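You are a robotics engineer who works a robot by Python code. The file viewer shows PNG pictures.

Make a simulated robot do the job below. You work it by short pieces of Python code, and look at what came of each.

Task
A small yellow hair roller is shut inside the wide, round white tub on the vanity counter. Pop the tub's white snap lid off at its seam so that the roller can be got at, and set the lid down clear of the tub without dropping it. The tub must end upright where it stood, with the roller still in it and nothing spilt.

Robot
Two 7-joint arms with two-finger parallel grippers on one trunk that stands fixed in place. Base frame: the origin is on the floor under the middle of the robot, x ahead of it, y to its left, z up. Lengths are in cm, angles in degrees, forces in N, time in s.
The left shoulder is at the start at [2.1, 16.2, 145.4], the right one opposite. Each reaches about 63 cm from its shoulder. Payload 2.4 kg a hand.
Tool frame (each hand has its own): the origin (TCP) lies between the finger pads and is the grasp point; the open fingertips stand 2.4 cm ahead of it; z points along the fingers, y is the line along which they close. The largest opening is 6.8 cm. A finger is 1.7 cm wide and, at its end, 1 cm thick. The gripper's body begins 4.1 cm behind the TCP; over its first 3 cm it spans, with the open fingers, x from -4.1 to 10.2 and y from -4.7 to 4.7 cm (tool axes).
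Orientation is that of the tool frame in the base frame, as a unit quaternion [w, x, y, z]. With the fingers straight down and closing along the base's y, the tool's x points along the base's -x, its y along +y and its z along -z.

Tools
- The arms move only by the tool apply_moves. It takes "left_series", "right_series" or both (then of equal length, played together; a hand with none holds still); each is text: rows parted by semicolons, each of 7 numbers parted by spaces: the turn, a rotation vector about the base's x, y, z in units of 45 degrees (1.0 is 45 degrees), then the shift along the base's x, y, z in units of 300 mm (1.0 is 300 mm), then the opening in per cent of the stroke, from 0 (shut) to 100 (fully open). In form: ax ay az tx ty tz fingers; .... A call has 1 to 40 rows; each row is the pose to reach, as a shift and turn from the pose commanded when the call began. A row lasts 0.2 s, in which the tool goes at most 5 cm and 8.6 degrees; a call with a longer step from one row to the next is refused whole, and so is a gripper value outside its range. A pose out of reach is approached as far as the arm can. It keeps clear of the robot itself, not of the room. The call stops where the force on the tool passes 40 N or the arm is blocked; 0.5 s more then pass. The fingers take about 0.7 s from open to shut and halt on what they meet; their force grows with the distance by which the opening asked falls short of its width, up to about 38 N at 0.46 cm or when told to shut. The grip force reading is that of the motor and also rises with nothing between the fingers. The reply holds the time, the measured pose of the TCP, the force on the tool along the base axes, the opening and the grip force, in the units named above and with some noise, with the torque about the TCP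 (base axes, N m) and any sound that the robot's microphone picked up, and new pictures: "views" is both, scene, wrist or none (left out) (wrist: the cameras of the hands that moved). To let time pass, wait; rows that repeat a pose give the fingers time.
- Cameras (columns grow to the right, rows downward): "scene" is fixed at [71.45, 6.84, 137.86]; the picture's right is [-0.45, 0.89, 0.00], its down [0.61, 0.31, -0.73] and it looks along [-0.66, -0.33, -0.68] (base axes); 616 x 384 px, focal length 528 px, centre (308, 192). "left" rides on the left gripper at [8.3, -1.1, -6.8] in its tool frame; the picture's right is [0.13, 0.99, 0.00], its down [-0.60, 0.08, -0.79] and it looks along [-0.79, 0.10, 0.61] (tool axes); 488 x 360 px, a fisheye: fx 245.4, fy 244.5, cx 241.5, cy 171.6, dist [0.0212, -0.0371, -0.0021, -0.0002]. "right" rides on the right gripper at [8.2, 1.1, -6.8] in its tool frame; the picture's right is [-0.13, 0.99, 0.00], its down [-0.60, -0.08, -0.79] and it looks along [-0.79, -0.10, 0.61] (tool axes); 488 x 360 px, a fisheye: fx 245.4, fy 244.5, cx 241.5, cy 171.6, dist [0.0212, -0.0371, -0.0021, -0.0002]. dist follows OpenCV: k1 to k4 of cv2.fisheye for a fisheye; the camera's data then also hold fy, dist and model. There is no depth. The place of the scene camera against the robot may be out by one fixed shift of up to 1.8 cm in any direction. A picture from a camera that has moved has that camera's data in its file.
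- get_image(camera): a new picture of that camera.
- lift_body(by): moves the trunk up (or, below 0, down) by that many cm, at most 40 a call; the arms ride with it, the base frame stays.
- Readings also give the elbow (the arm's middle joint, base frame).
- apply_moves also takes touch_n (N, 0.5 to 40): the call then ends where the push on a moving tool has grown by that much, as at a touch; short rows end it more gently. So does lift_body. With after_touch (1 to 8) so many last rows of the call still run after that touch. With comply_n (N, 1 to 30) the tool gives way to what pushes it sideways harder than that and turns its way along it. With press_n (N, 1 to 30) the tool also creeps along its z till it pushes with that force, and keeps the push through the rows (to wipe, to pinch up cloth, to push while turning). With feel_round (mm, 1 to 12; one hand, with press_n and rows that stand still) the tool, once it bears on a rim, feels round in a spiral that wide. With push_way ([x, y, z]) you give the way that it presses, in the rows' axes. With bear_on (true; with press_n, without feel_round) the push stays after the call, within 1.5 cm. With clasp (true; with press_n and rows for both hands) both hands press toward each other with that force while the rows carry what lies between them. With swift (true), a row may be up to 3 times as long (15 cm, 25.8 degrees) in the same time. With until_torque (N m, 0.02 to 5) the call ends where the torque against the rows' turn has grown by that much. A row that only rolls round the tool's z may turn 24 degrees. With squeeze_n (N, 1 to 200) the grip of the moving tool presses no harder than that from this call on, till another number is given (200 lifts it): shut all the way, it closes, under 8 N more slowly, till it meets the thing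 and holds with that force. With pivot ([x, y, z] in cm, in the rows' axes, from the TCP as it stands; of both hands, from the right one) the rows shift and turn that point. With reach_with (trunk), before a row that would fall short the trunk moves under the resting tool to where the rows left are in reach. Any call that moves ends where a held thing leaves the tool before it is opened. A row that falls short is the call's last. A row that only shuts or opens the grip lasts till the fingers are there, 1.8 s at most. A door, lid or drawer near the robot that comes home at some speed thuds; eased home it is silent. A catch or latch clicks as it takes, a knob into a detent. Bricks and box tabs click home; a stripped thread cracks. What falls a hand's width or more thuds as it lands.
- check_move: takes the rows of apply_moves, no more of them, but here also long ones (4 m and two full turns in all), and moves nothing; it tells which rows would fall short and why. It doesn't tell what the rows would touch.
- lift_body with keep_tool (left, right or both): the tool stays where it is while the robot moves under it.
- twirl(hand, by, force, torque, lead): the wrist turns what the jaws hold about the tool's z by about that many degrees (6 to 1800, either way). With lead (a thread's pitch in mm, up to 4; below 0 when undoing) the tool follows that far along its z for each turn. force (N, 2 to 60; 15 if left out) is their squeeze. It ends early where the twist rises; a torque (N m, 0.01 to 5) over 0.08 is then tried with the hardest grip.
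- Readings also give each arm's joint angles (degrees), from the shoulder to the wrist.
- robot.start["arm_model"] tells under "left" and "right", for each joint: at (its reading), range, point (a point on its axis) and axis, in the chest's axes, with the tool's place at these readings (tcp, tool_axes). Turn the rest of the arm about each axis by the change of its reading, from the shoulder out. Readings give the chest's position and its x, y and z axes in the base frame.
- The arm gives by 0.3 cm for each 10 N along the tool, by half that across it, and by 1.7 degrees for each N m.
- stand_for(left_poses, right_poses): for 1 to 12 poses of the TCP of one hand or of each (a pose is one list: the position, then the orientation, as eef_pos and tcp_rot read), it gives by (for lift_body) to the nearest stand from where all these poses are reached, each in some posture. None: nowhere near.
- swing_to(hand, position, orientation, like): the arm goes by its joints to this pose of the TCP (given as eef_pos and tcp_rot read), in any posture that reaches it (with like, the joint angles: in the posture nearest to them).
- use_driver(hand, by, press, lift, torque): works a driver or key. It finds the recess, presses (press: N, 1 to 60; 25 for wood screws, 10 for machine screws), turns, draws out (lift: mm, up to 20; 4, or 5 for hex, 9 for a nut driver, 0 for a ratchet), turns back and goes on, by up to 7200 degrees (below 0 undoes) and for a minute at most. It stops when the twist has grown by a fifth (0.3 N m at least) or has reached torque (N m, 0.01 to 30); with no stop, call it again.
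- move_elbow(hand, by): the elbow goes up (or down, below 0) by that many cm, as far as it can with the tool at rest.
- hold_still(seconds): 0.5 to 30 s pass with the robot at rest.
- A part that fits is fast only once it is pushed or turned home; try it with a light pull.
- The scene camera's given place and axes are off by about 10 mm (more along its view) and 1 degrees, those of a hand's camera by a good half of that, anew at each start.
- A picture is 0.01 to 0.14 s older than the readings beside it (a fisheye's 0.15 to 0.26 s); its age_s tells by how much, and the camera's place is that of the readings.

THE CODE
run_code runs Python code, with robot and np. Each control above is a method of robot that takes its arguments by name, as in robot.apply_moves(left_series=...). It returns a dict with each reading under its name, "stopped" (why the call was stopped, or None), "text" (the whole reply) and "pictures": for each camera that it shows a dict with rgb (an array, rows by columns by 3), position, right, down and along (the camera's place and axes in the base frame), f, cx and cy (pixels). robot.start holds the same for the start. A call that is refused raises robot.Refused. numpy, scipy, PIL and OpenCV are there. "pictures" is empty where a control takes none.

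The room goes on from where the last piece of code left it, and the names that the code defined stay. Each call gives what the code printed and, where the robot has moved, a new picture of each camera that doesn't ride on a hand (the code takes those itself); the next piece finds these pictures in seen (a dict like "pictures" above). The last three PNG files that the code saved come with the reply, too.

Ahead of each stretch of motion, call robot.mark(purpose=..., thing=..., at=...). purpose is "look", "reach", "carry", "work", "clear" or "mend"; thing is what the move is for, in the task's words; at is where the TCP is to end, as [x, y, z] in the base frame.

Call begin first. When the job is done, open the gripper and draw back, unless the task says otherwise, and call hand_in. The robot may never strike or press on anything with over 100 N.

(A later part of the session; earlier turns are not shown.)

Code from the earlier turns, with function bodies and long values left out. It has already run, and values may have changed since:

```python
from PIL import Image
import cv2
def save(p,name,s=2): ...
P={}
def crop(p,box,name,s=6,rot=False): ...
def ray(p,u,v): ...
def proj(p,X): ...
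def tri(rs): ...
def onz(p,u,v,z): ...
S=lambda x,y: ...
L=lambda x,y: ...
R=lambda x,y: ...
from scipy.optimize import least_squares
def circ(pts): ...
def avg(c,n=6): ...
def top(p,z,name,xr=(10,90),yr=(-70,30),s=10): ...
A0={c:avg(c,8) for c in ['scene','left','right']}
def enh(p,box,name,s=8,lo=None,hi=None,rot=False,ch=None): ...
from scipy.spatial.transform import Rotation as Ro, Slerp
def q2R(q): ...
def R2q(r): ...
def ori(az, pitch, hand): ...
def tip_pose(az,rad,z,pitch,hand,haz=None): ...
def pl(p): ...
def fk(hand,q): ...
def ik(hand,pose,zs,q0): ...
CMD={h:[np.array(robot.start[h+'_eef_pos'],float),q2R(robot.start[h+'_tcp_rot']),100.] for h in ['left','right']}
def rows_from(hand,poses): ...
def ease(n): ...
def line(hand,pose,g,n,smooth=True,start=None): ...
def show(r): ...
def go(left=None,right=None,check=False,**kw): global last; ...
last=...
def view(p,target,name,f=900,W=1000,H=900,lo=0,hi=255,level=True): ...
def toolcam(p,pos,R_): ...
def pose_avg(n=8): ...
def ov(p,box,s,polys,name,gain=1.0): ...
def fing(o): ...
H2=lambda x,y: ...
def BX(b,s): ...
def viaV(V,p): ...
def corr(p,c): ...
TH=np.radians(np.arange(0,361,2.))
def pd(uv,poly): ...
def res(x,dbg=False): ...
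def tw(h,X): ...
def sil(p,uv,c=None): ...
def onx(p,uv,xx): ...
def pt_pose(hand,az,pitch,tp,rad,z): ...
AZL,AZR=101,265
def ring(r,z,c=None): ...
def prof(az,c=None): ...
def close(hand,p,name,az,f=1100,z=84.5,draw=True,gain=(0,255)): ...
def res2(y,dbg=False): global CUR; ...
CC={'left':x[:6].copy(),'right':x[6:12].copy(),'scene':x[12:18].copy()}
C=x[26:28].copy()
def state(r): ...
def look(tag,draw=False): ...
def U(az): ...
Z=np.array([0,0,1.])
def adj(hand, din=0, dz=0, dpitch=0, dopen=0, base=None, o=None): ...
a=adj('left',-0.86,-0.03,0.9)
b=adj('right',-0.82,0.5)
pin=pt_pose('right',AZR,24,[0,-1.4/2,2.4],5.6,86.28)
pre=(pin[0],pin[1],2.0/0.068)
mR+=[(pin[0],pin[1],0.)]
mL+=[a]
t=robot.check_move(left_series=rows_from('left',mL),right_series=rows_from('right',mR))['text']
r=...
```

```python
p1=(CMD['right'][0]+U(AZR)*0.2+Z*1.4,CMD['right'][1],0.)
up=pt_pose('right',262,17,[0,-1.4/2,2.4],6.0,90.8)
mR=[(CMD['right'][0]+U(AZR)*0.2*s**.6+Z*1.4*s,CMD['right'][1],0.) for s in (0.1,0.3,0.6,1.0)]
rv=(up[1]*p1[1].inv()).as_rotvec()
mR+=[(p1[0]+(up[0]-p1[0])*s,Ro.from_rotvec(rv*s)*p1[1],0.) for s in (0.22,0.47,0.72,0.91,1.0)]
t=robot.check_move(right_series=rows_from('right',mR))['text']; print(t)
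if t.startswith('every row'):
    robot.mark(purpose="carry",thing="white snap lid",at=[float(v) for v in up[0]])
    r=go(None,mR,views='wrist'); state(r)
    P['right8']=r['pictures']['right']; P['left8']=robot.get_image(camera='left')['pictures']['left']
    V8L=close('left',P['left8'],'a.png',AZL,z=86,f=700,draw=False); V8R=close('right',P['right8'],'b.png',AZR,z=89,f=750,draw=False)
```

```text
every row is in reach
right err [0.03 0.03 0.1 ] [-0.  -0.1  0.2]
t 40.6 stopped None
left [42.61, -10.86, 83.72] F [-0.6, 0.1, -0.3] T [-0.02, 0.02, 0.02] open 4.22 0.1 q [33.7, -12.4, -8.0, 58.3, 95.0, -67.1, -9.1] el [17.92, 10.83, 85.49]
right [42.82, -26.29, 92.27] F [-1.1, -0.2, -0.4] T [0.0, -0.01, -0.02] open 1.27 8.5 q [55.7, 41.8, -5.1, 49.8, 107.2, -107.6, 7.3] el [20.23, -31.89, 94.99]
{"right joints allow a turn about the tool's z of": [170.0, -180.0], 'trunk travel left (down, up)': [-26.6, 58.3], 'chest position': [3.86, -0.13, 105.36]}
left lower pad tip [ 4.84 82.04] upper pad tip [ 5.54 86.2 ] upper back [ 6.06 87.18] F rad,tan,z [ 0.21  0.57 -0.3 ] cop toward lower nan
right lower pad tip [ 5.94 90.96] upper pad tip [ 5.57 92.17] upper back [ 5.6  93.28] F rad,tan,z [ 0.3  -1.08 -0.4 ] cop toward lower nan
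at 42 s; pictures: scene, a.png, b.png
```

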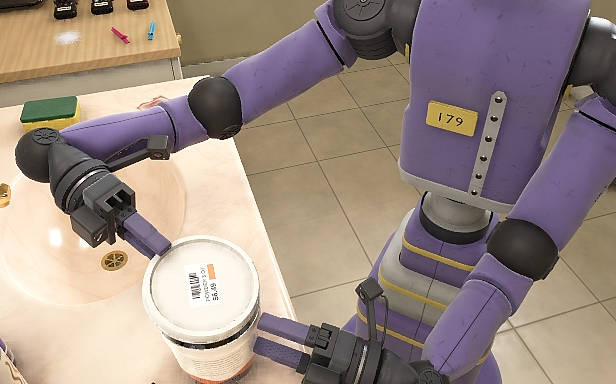

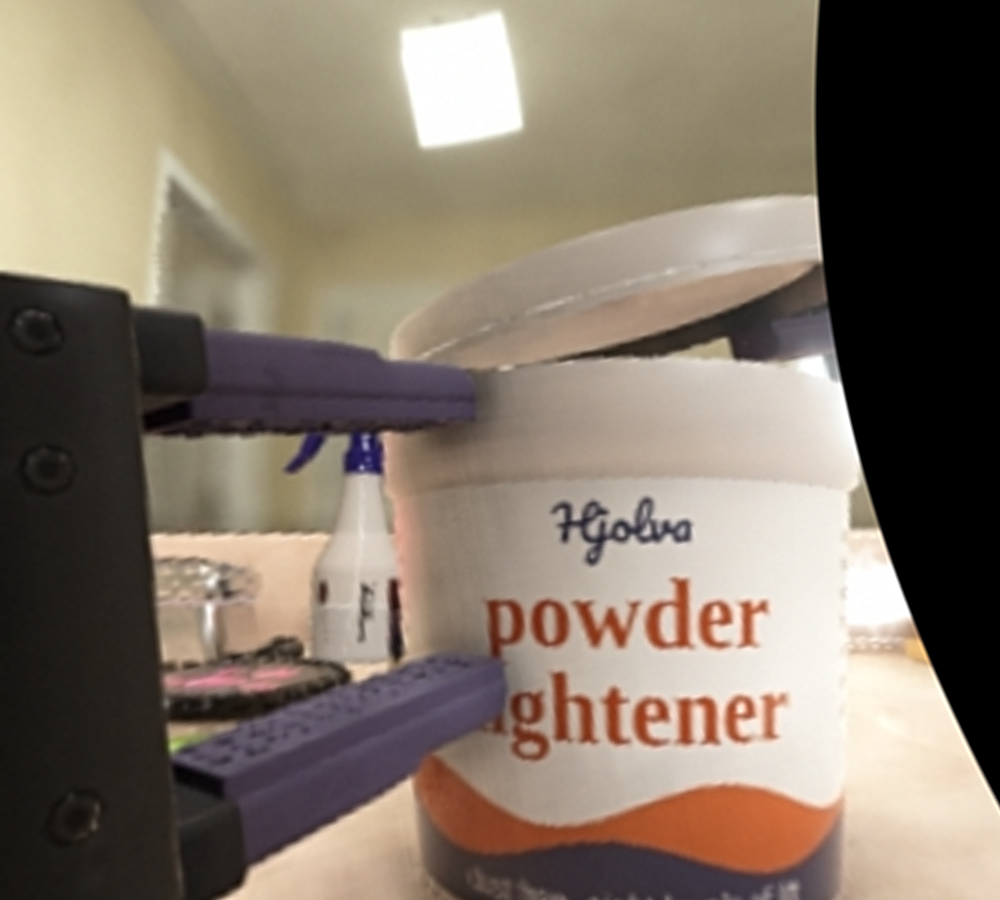

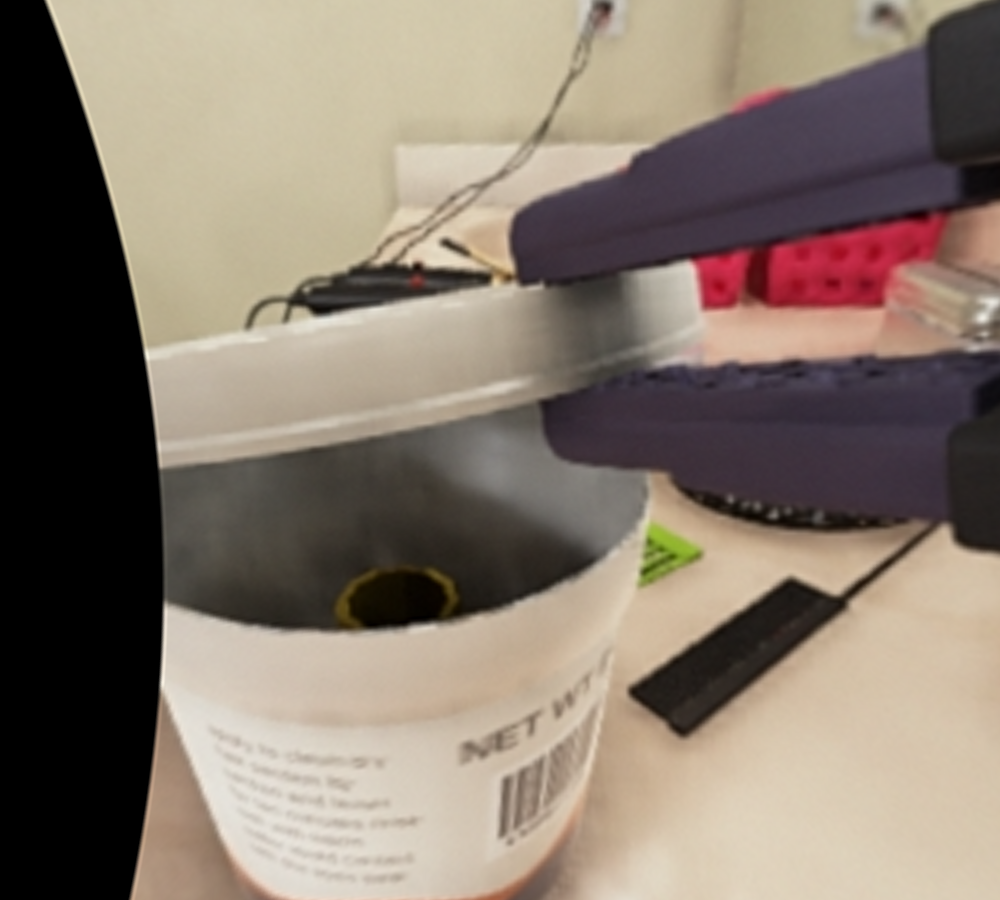

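```python
sc_=corr(A0['scene'],CC['scene']); ZC=77.24
pR=np.array(last['right_eef_pos']); RR=q2R(last['right_tcp_rot'])
r8=corr(P['right8'],CC['right']); l8=corr(P['left8'],CC['left'])
def lidring(q,rad,yy,p=None,R_=None):
    p=pR if p is None else p; R_=RR if R_ is None else R_
    X=np.stack([q[0]+rad*np.cos(TH),np.full(len(TH),yy),q[1]+rad*np.sin(TH)],1)
    X[:,1]-=np.tan(np.radians(q[2]))*(X[:,2]-2)
    return p+R_.apply(X)
obs=[(V8R,6.16,-.63,[(170,467),(300,450),(420,426),(520,404),(704,345)]),(V8R,5.97,.66,[(160,350),(300,318),(430,297),(500,287)]),
     (V8L,5.97,.66,[(420,306),(500,266),(600,230),(700,204),(780,195)]),(V8L,6.1,-.65,[(480,341),(580,305),(700,272),(790,262)]),
     (sc_,5.97,.66,[(143,285),(152,262),(175,242),(200,235),(230,240),(250,258)])]
def f(q): return np.array([pd(np.array(uv,float),proj(V,lidring(q,rad,yy)))/V['f']*400 for V,rad,yy,pts in obs for uv in pts])
s=least_squares(f,[0,7.7,0]); LQ=s.x; print(LQ,s.fun.round(1))
ov(dict(sc_,f32=seen['scene']['rgb'].astype(np.float32)),(110,200,290,384),5,[(proj(sc_,lidring(LQ,5.97,.66)),(0,200,0))],'a.png')
def top2(p,name,cand):
    top(p,ZC,name,xr=(10,60),yr=(-60,0),s=16); im=np.array(Image.open(name))
    for c,rad,col in [(C,5.75,(255,0,0)),(cand,6.2,(0,160,0))]: cv2.circle(im,(int((0-c[1])*16),int((60-c[0])*16)),int(rad*16),col,2)
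    Image.fromarray(im).save(name)
top2(sc_,'b.png',(29.5,-27)); top2(corr(A0['right'],CC['right']),'c.png',(29.5,-27))
```

```text
[-0.02  7.62 -1.45] [-0.7 -1.  -0.  -0.4 -1.4  1.5 -1.1  0.4  1.6 -0.5 -0.9 -0.3  0.4 -1.   0.5  1.7  2.7 -1.2 -0.2  1.9  2.2  1.2 -0.3  0. ]
at 42 s; pictures: a.png, b.png, c.png
```

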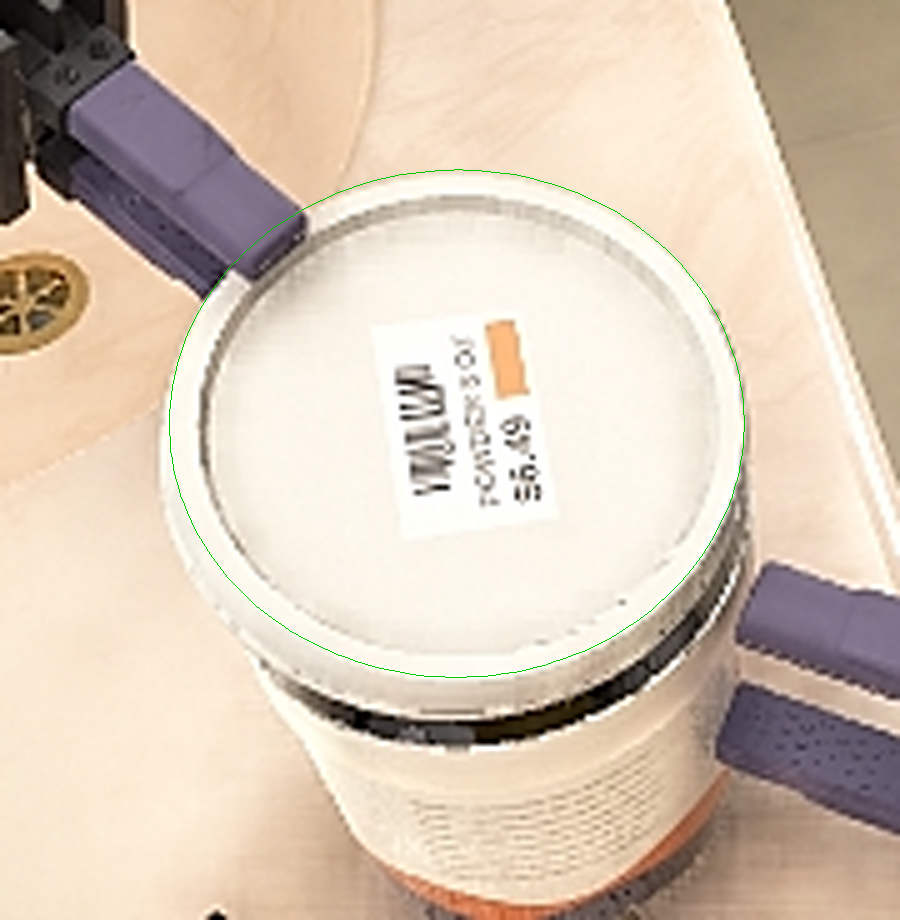

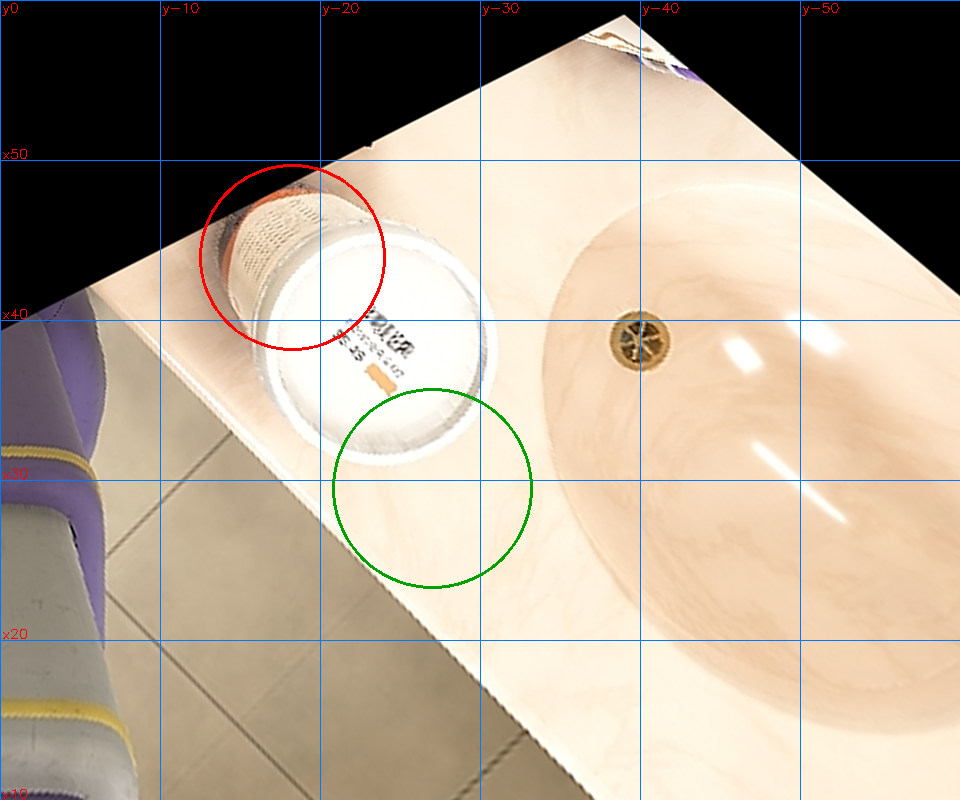

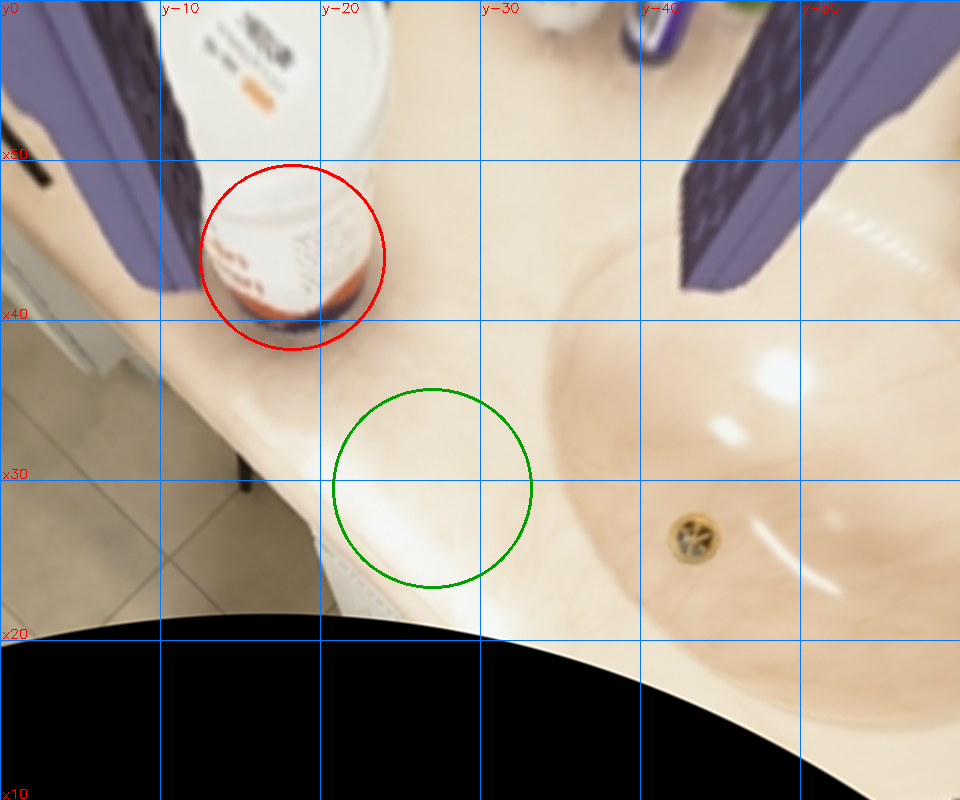

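```python
from scipy.interpolate import PchipInterpolator
PL=np.array([28.8,-27.7]); AZP=255
def place_pose(back,ztip,pitch,o):
    r=ori(AZP,pitch,'right'); tip=np.r_[PL,0]+U(AZP)*back+Z*ztip
    return (tip-r.apply([0,-o/2,2.4]),r,(o-0.08)/0.068)
hov=place_pose(4.7,81.5,17,1.27)
p0,r0,_=CMD['right']; N=22; ss=ease(N)
hs=PchipInterpolator([0,.1,.3,.6,.8,1],[0,.03,.33,.84,.98,1])(ss)
zz=PchipInterpolator([0,.1,.3,.55,.8,1],[p0[2],p0[2]+1.7,p0[2]+2.3,p0[2]+1.4,hov[0][2]+5.2,hov[0][2]])(ss)
rv=(hov[1]*r0.inv()).as_rotvec()
mR=[(np.r_[p0[:2]+(hov[0][:2]-p0[:2])*h,z],Ro.from_rotvec(rv*h)*r0,0.) for h,z in zip(hs,zz)]
# clearance of the lid from the tub along the way
cl=[]
for p,r_,g in mR:
    X=lidring(LQ,6.2,-.65,p,r_); d=np.hypot(*(X[:,:2]-[44.1,-18.5]).T)-5.85; cl.append(np.hypot(np.maximum(d,0),np.maximum(X[:,2]-87.3,0)).min())
print(np.array(cl))
outL=tip_pose(110,13.0,88,-3,'left'); l0=CMD['left']
mL=line('left',outL,100,12)
mL=[(np.r_[p[:2],l0[0][2]+(outL[0][2]-l0[0][2])*s**1.6],r_,l0[2]+(100-l0[2])*s**2) for (p,r_,g),s in zip(mL,ease(12))]
mL=[tuple(l0)]*2+mL; mL+=[mL[-1]]*(N-len(mL))
t=robot.check_move(left_series=rows_from('left',mL+[mL[-1]]*2),right_series=rows_from('right',mR+[place_pose(5.3,78.2,30,2.4),place_pose(7,78.1,42,3.2)]))['text']; print(t)
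if t.startswith('every row') and min(cl[4:])>0.9:
    robot.mark(purpose="carry",thing="white snap lid",at=[float(v) for v in hov[0]])
    r=go(mL,mR,views='wrist',squeeze_n=13)
    P['right9']=r['pictures']['right']; P['left9']=r['pictures']['left']
    save(P['left9'],'a.png'); V9=view(corr(P['right9'],CC['right']),[PL[0],PL[1]-3,80],'b.png',f=650,level=False)
```

```text
[0.61 0.94 1.46 2.01 2.31 2.54 2.71 2.8  2.74 2.59 2.61 3.24 3.75 4.58 5.19 5.41 5.54 5.61 5.65 5.67 5.67 5.67]
every row is in reach
left err [-0.03  0.08  0.07] [-0.   0.3 -0.5]
right err [ 0.04  0.11 -0.07] [ 0.2 -0.2 -0. ]
t 51.1 stopped None
left [38.62, -3.76, 87.94] F [-0.6, -0.8, 0.1] T [-0.02, 0.01, -0.03] open 6.75 0.1 q [16.4, -1.3, -8.7, 101.9, 82.5, -62.4, 21.8] el [11.57, 15.47, 81.83]
right [27.08, -34.17, 82.74] F [-0.2, 0.3, -0.1] T [-0.03, 0.02, 0.01] open 1.26 11.1 q [-3.9, 55.3, 20.7, 67.2, 127.0, -102.5, -12.2] el [4.97, -36.16, 92.02]
{"left joints allow a turn about the tool's z of": [190.0, -130.0], "right joints allow a turn about the tool's z of": [200.0, -160.0], 'trunk travel left (down, up)': [-26.6, 58.3], 'chest position': [3.71, -0.26, 105.38]}
at 52 s; pictures: scene, a.png, b.png
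```

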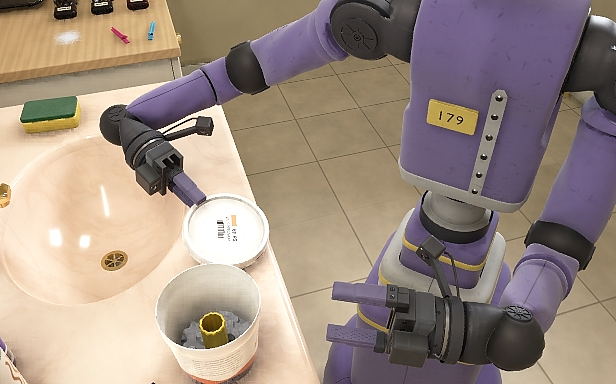

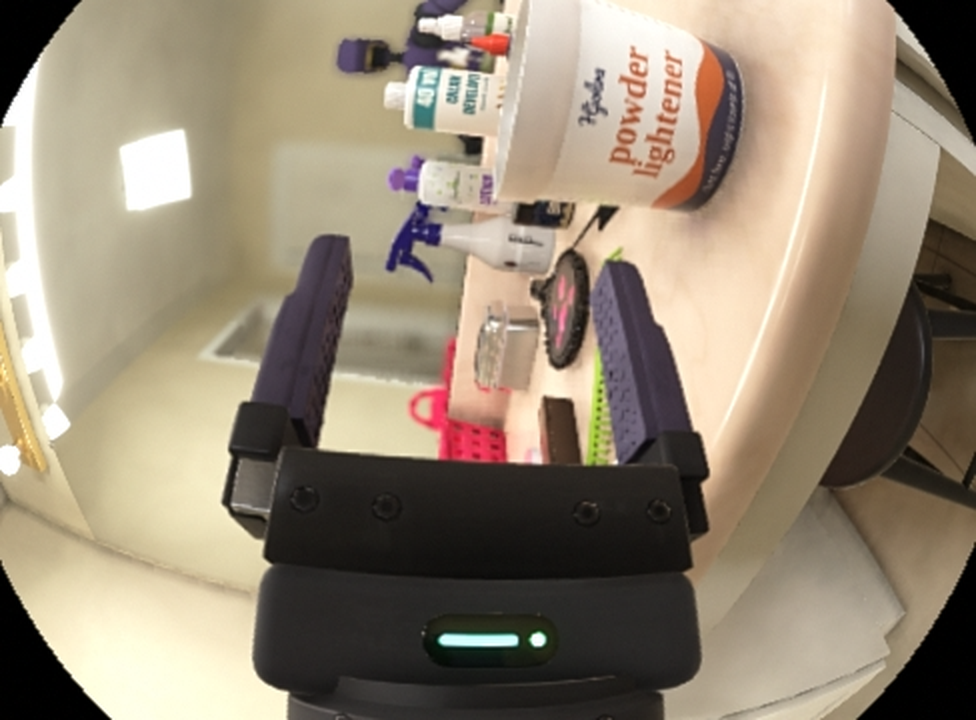

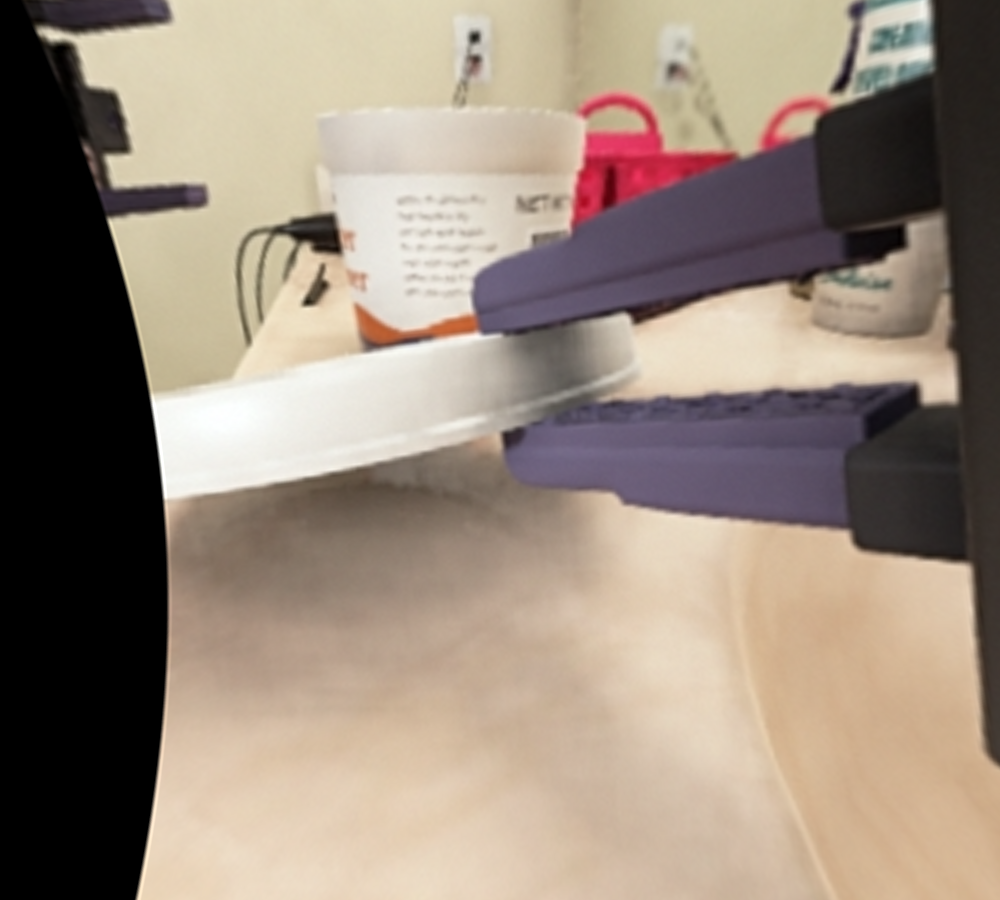

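```python
dn=place_pose(5.35,78.45,17,1.45)
robot.mark(purpose="carry",thing="white snap lid",at=[float(v) for v in dn[0]])
r=go(None,line('right',dn,0.,8),views='wrist',touch_n=4,squeeze_n=8)
def tipR(r):
    return np.array(r['right_eef_pos'])+q2R(r['right_tcp_rot']).apply([0,-r['right_opening']/2,2.4])
print(tipR(r))
P['right10']=r['pictures']['right']; V10=view(corr(P['right10'],CC['right']),[PL[0],PL[1]-4,78.5],'b.png',f=750,level=False)
```

```text
right err [0.09 0.06 0.2 ] [ 0.4 -0.1  0.2]
t 54.3 stopped None
left [38.61, -3.76, 87.95] F [-0.6, 0.2, -0.6] T [0.0, 0.01, 0.01] open 6.75 0.1 q [16.4, -1.2, -8.6, 101.9, 82.6, -62.4, 21.8] el [11.57, 15.47, 81.83]
right [26.97, -34.82, 80.05] F [0.4, -0.5, 1.4] T [0.15, -0.04, 0.01] open 1.38 10.6 q [2.6, 53.6, 14.8, 56.9, 123.4, -105.4, -19.2] el [6.71, -35.86, 91.37]
{"right joints allow a turn about the tool's z of": [210.0, -150.0], 'trunk travel left (down, up)': [-26.6, 58.3], 'chest position': [3.69, -0.27, 105.38]}
[ 27.51 -32.79  78.7 ]
at 55 s; pictures: scene, b.png
```

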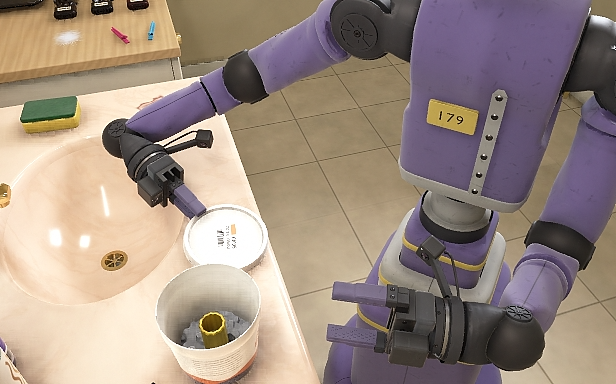

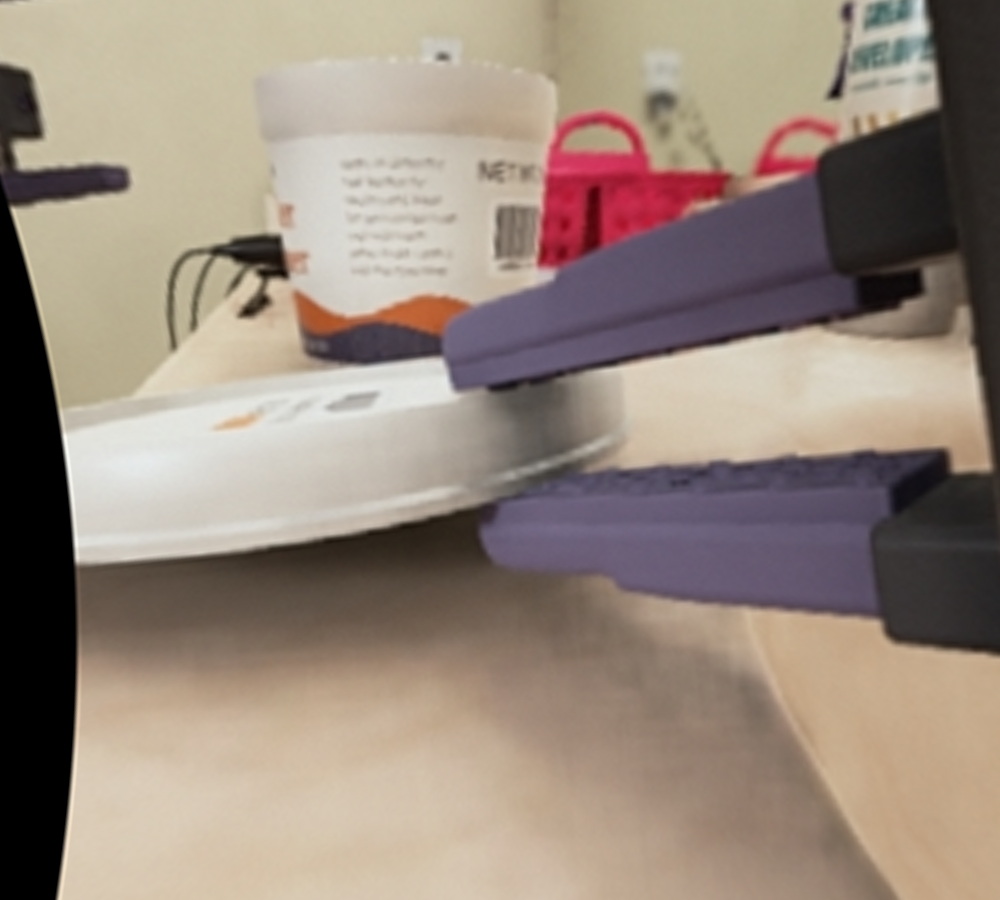

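```python
keys=[(5.35,78.45,18,1.8),(5.38,78.42,21,2.15),(5.42,78.36,26,2.5),(5.5,78.3,31,2.85),(5.62,78.22,36,3.2),(5.8,78.15,40,3.55),(6.05,78.1,43,3.55),(6.4,78.1,45,3.55),(6.9,78.12,45,3.55),(7.5,78.2,45,3.55),(7.9,78.3,45,3.55)]
mR=[place_pose(*k) for k in keys]
t=robot.check_move(right_series=rows_from('right',mR))['text']; print(t)
if t.startswith('every row'):
    robot.mark(purpose="clear",thing="white snap lid",at=[float(v) for v in mR[-1][0]])
    r=go(None,mR,views='wrist'); print(tipR(r))
    P['right11']=r['pictures']['right']; V11=view(corr(P['right11'],CC['right']),[PL[0],PL[1]-5,78.5],'b.png',f=700,level=False)
```

```text
every row is in reach
right err [0.09 0.01 0.08] [ 0.3  0.3 -0. ]
t 58.3 stopped None
left [38.62, -3.76, 87.95] F [0.4, 0.3, 0.1] T [0.01, -0.03, 0.04] open 6.75 0.0 q [16.4, -1.3, -8.7, 101.9, 82.6, -62.4, 21.8] el [11.57, 15.47, 81.83]
right [26.73, -35.75, 81.33] F [-0.2, 0.0, -0.4] T [0.0, 0.02, -0.02] open 3.49 0.1 q [-17.4, 62.3, 28.1, 84.7, 110.2, -90.3, -3.1] el [3.31, -38.1, 95.19]
{"right joints allow a turn about the tool's z of": [190.0, -170.0], 'trunk travel left (down, up)': [-26.6, 58.3], 'chest position': [3.7, -0.27, 105.38]}
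[ 26.83 -35.29  78.4 ]
at 58 s; pictures: scene, b.png
```

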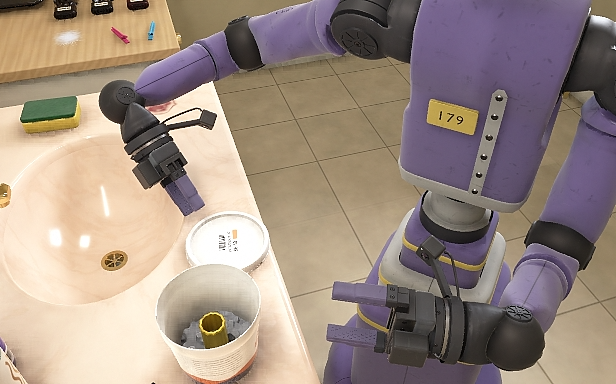

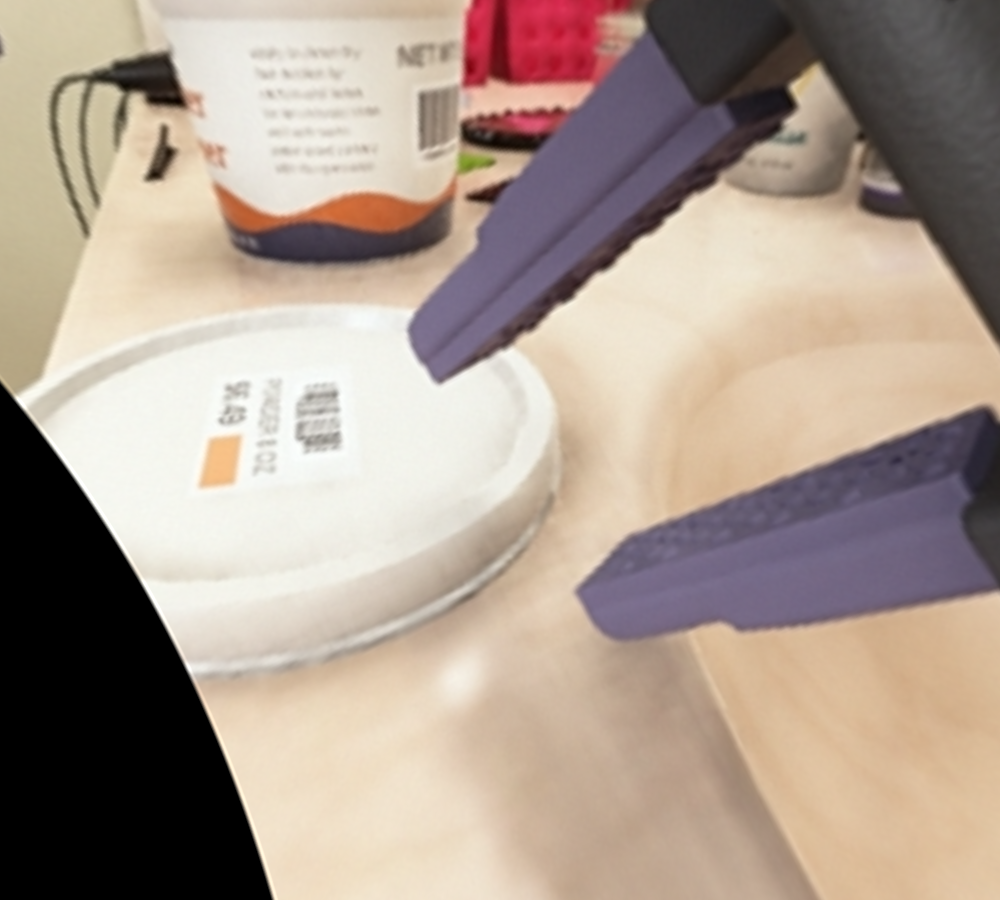

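```python
out=(CMD['right'][0]+U(AZP)*2.5+Z*9.5,CMD['right'][1])
mR=line('right',out,100.,8)
t=robot.check_move(right_series=rows_from('right',mR))['text']; print(t)
if t.startswith('every row'):
    robot.mark(purpose="clear",thing="white snap lid",at=[float(v) for v in out[0]])
    r=go(None,mR)
sf=corr(avg('scene',3),CC['scene'])
ov(sf,(110,190,320,384),5,[(proj(sf,ring(5.75,87.3)),(255,0,0)),(proj(sf,ring(6.0,78.55,PL)),(0,180,0))],'a.png')
save(robot.get_image(camera='right')['pictures']['right'],'b.png')
```

```text
every row is in reach
right err [-0.08  0.15  0.22] [0.1 0.1 0.3]
t 60.3 stopped None
left [38.61, -3.77, 87.95] F [-0.4, -0.5, 0.3] T [0.02, -0.02, -0.01] open 6.75 0.1 q [16.4, -1.3, -8.7, 101.9, 82.6, -62.4, 21.8] el [11.57, 15.47, 81.83]
right [25.91, -38.02, 90.97] F [-0.5, 0.7, -0.4] T [0.02, -0.03, 0.0] open 6.67 0.0 q [-19.8, 67.8, 47.6, 85.4, 115.1, -105.5, 6.5] el [3.61, -39.0, 97.89]
{"right joints allow a turn about the tool's z of": [170.0, -180.0], 'trunk travel left (down, up)': [-26.6, 58.3], 'chest position': [3.69, -0.28, 105.38]}
at 60 s; pictures: scene, a.png, b.png
```

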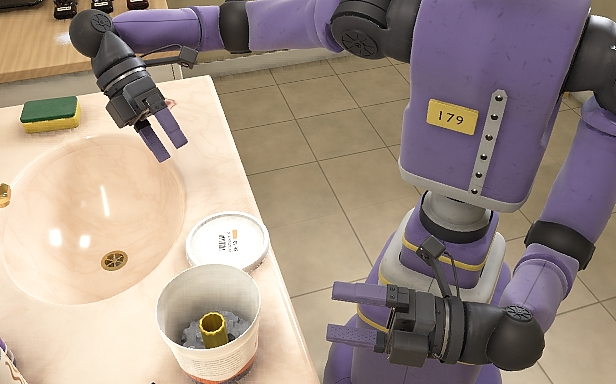

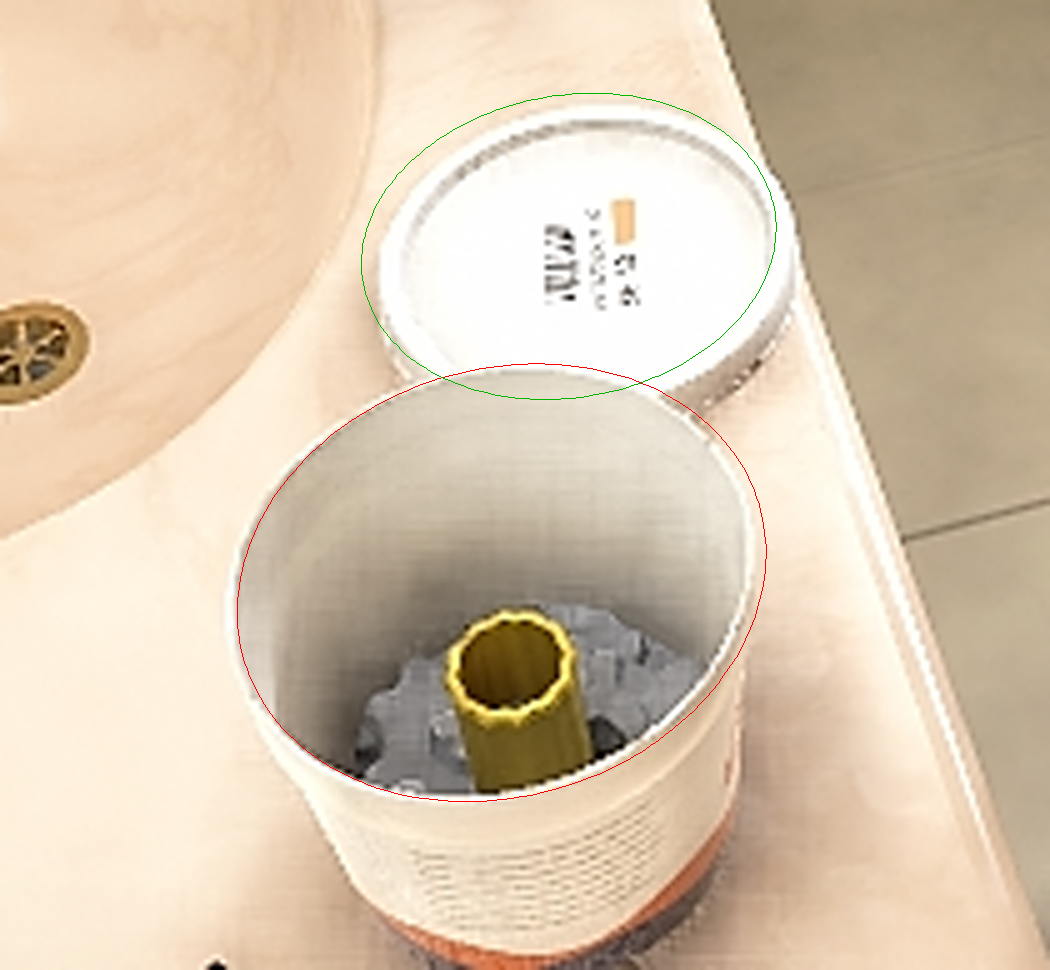

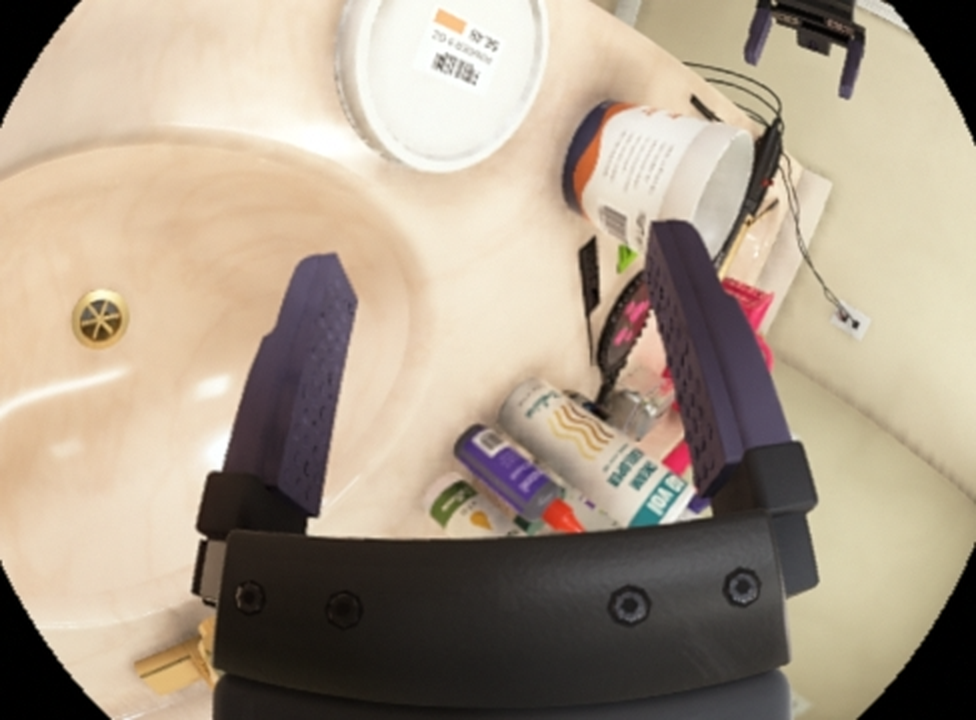

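Request:
hand_in()

```text
Handed in.
```

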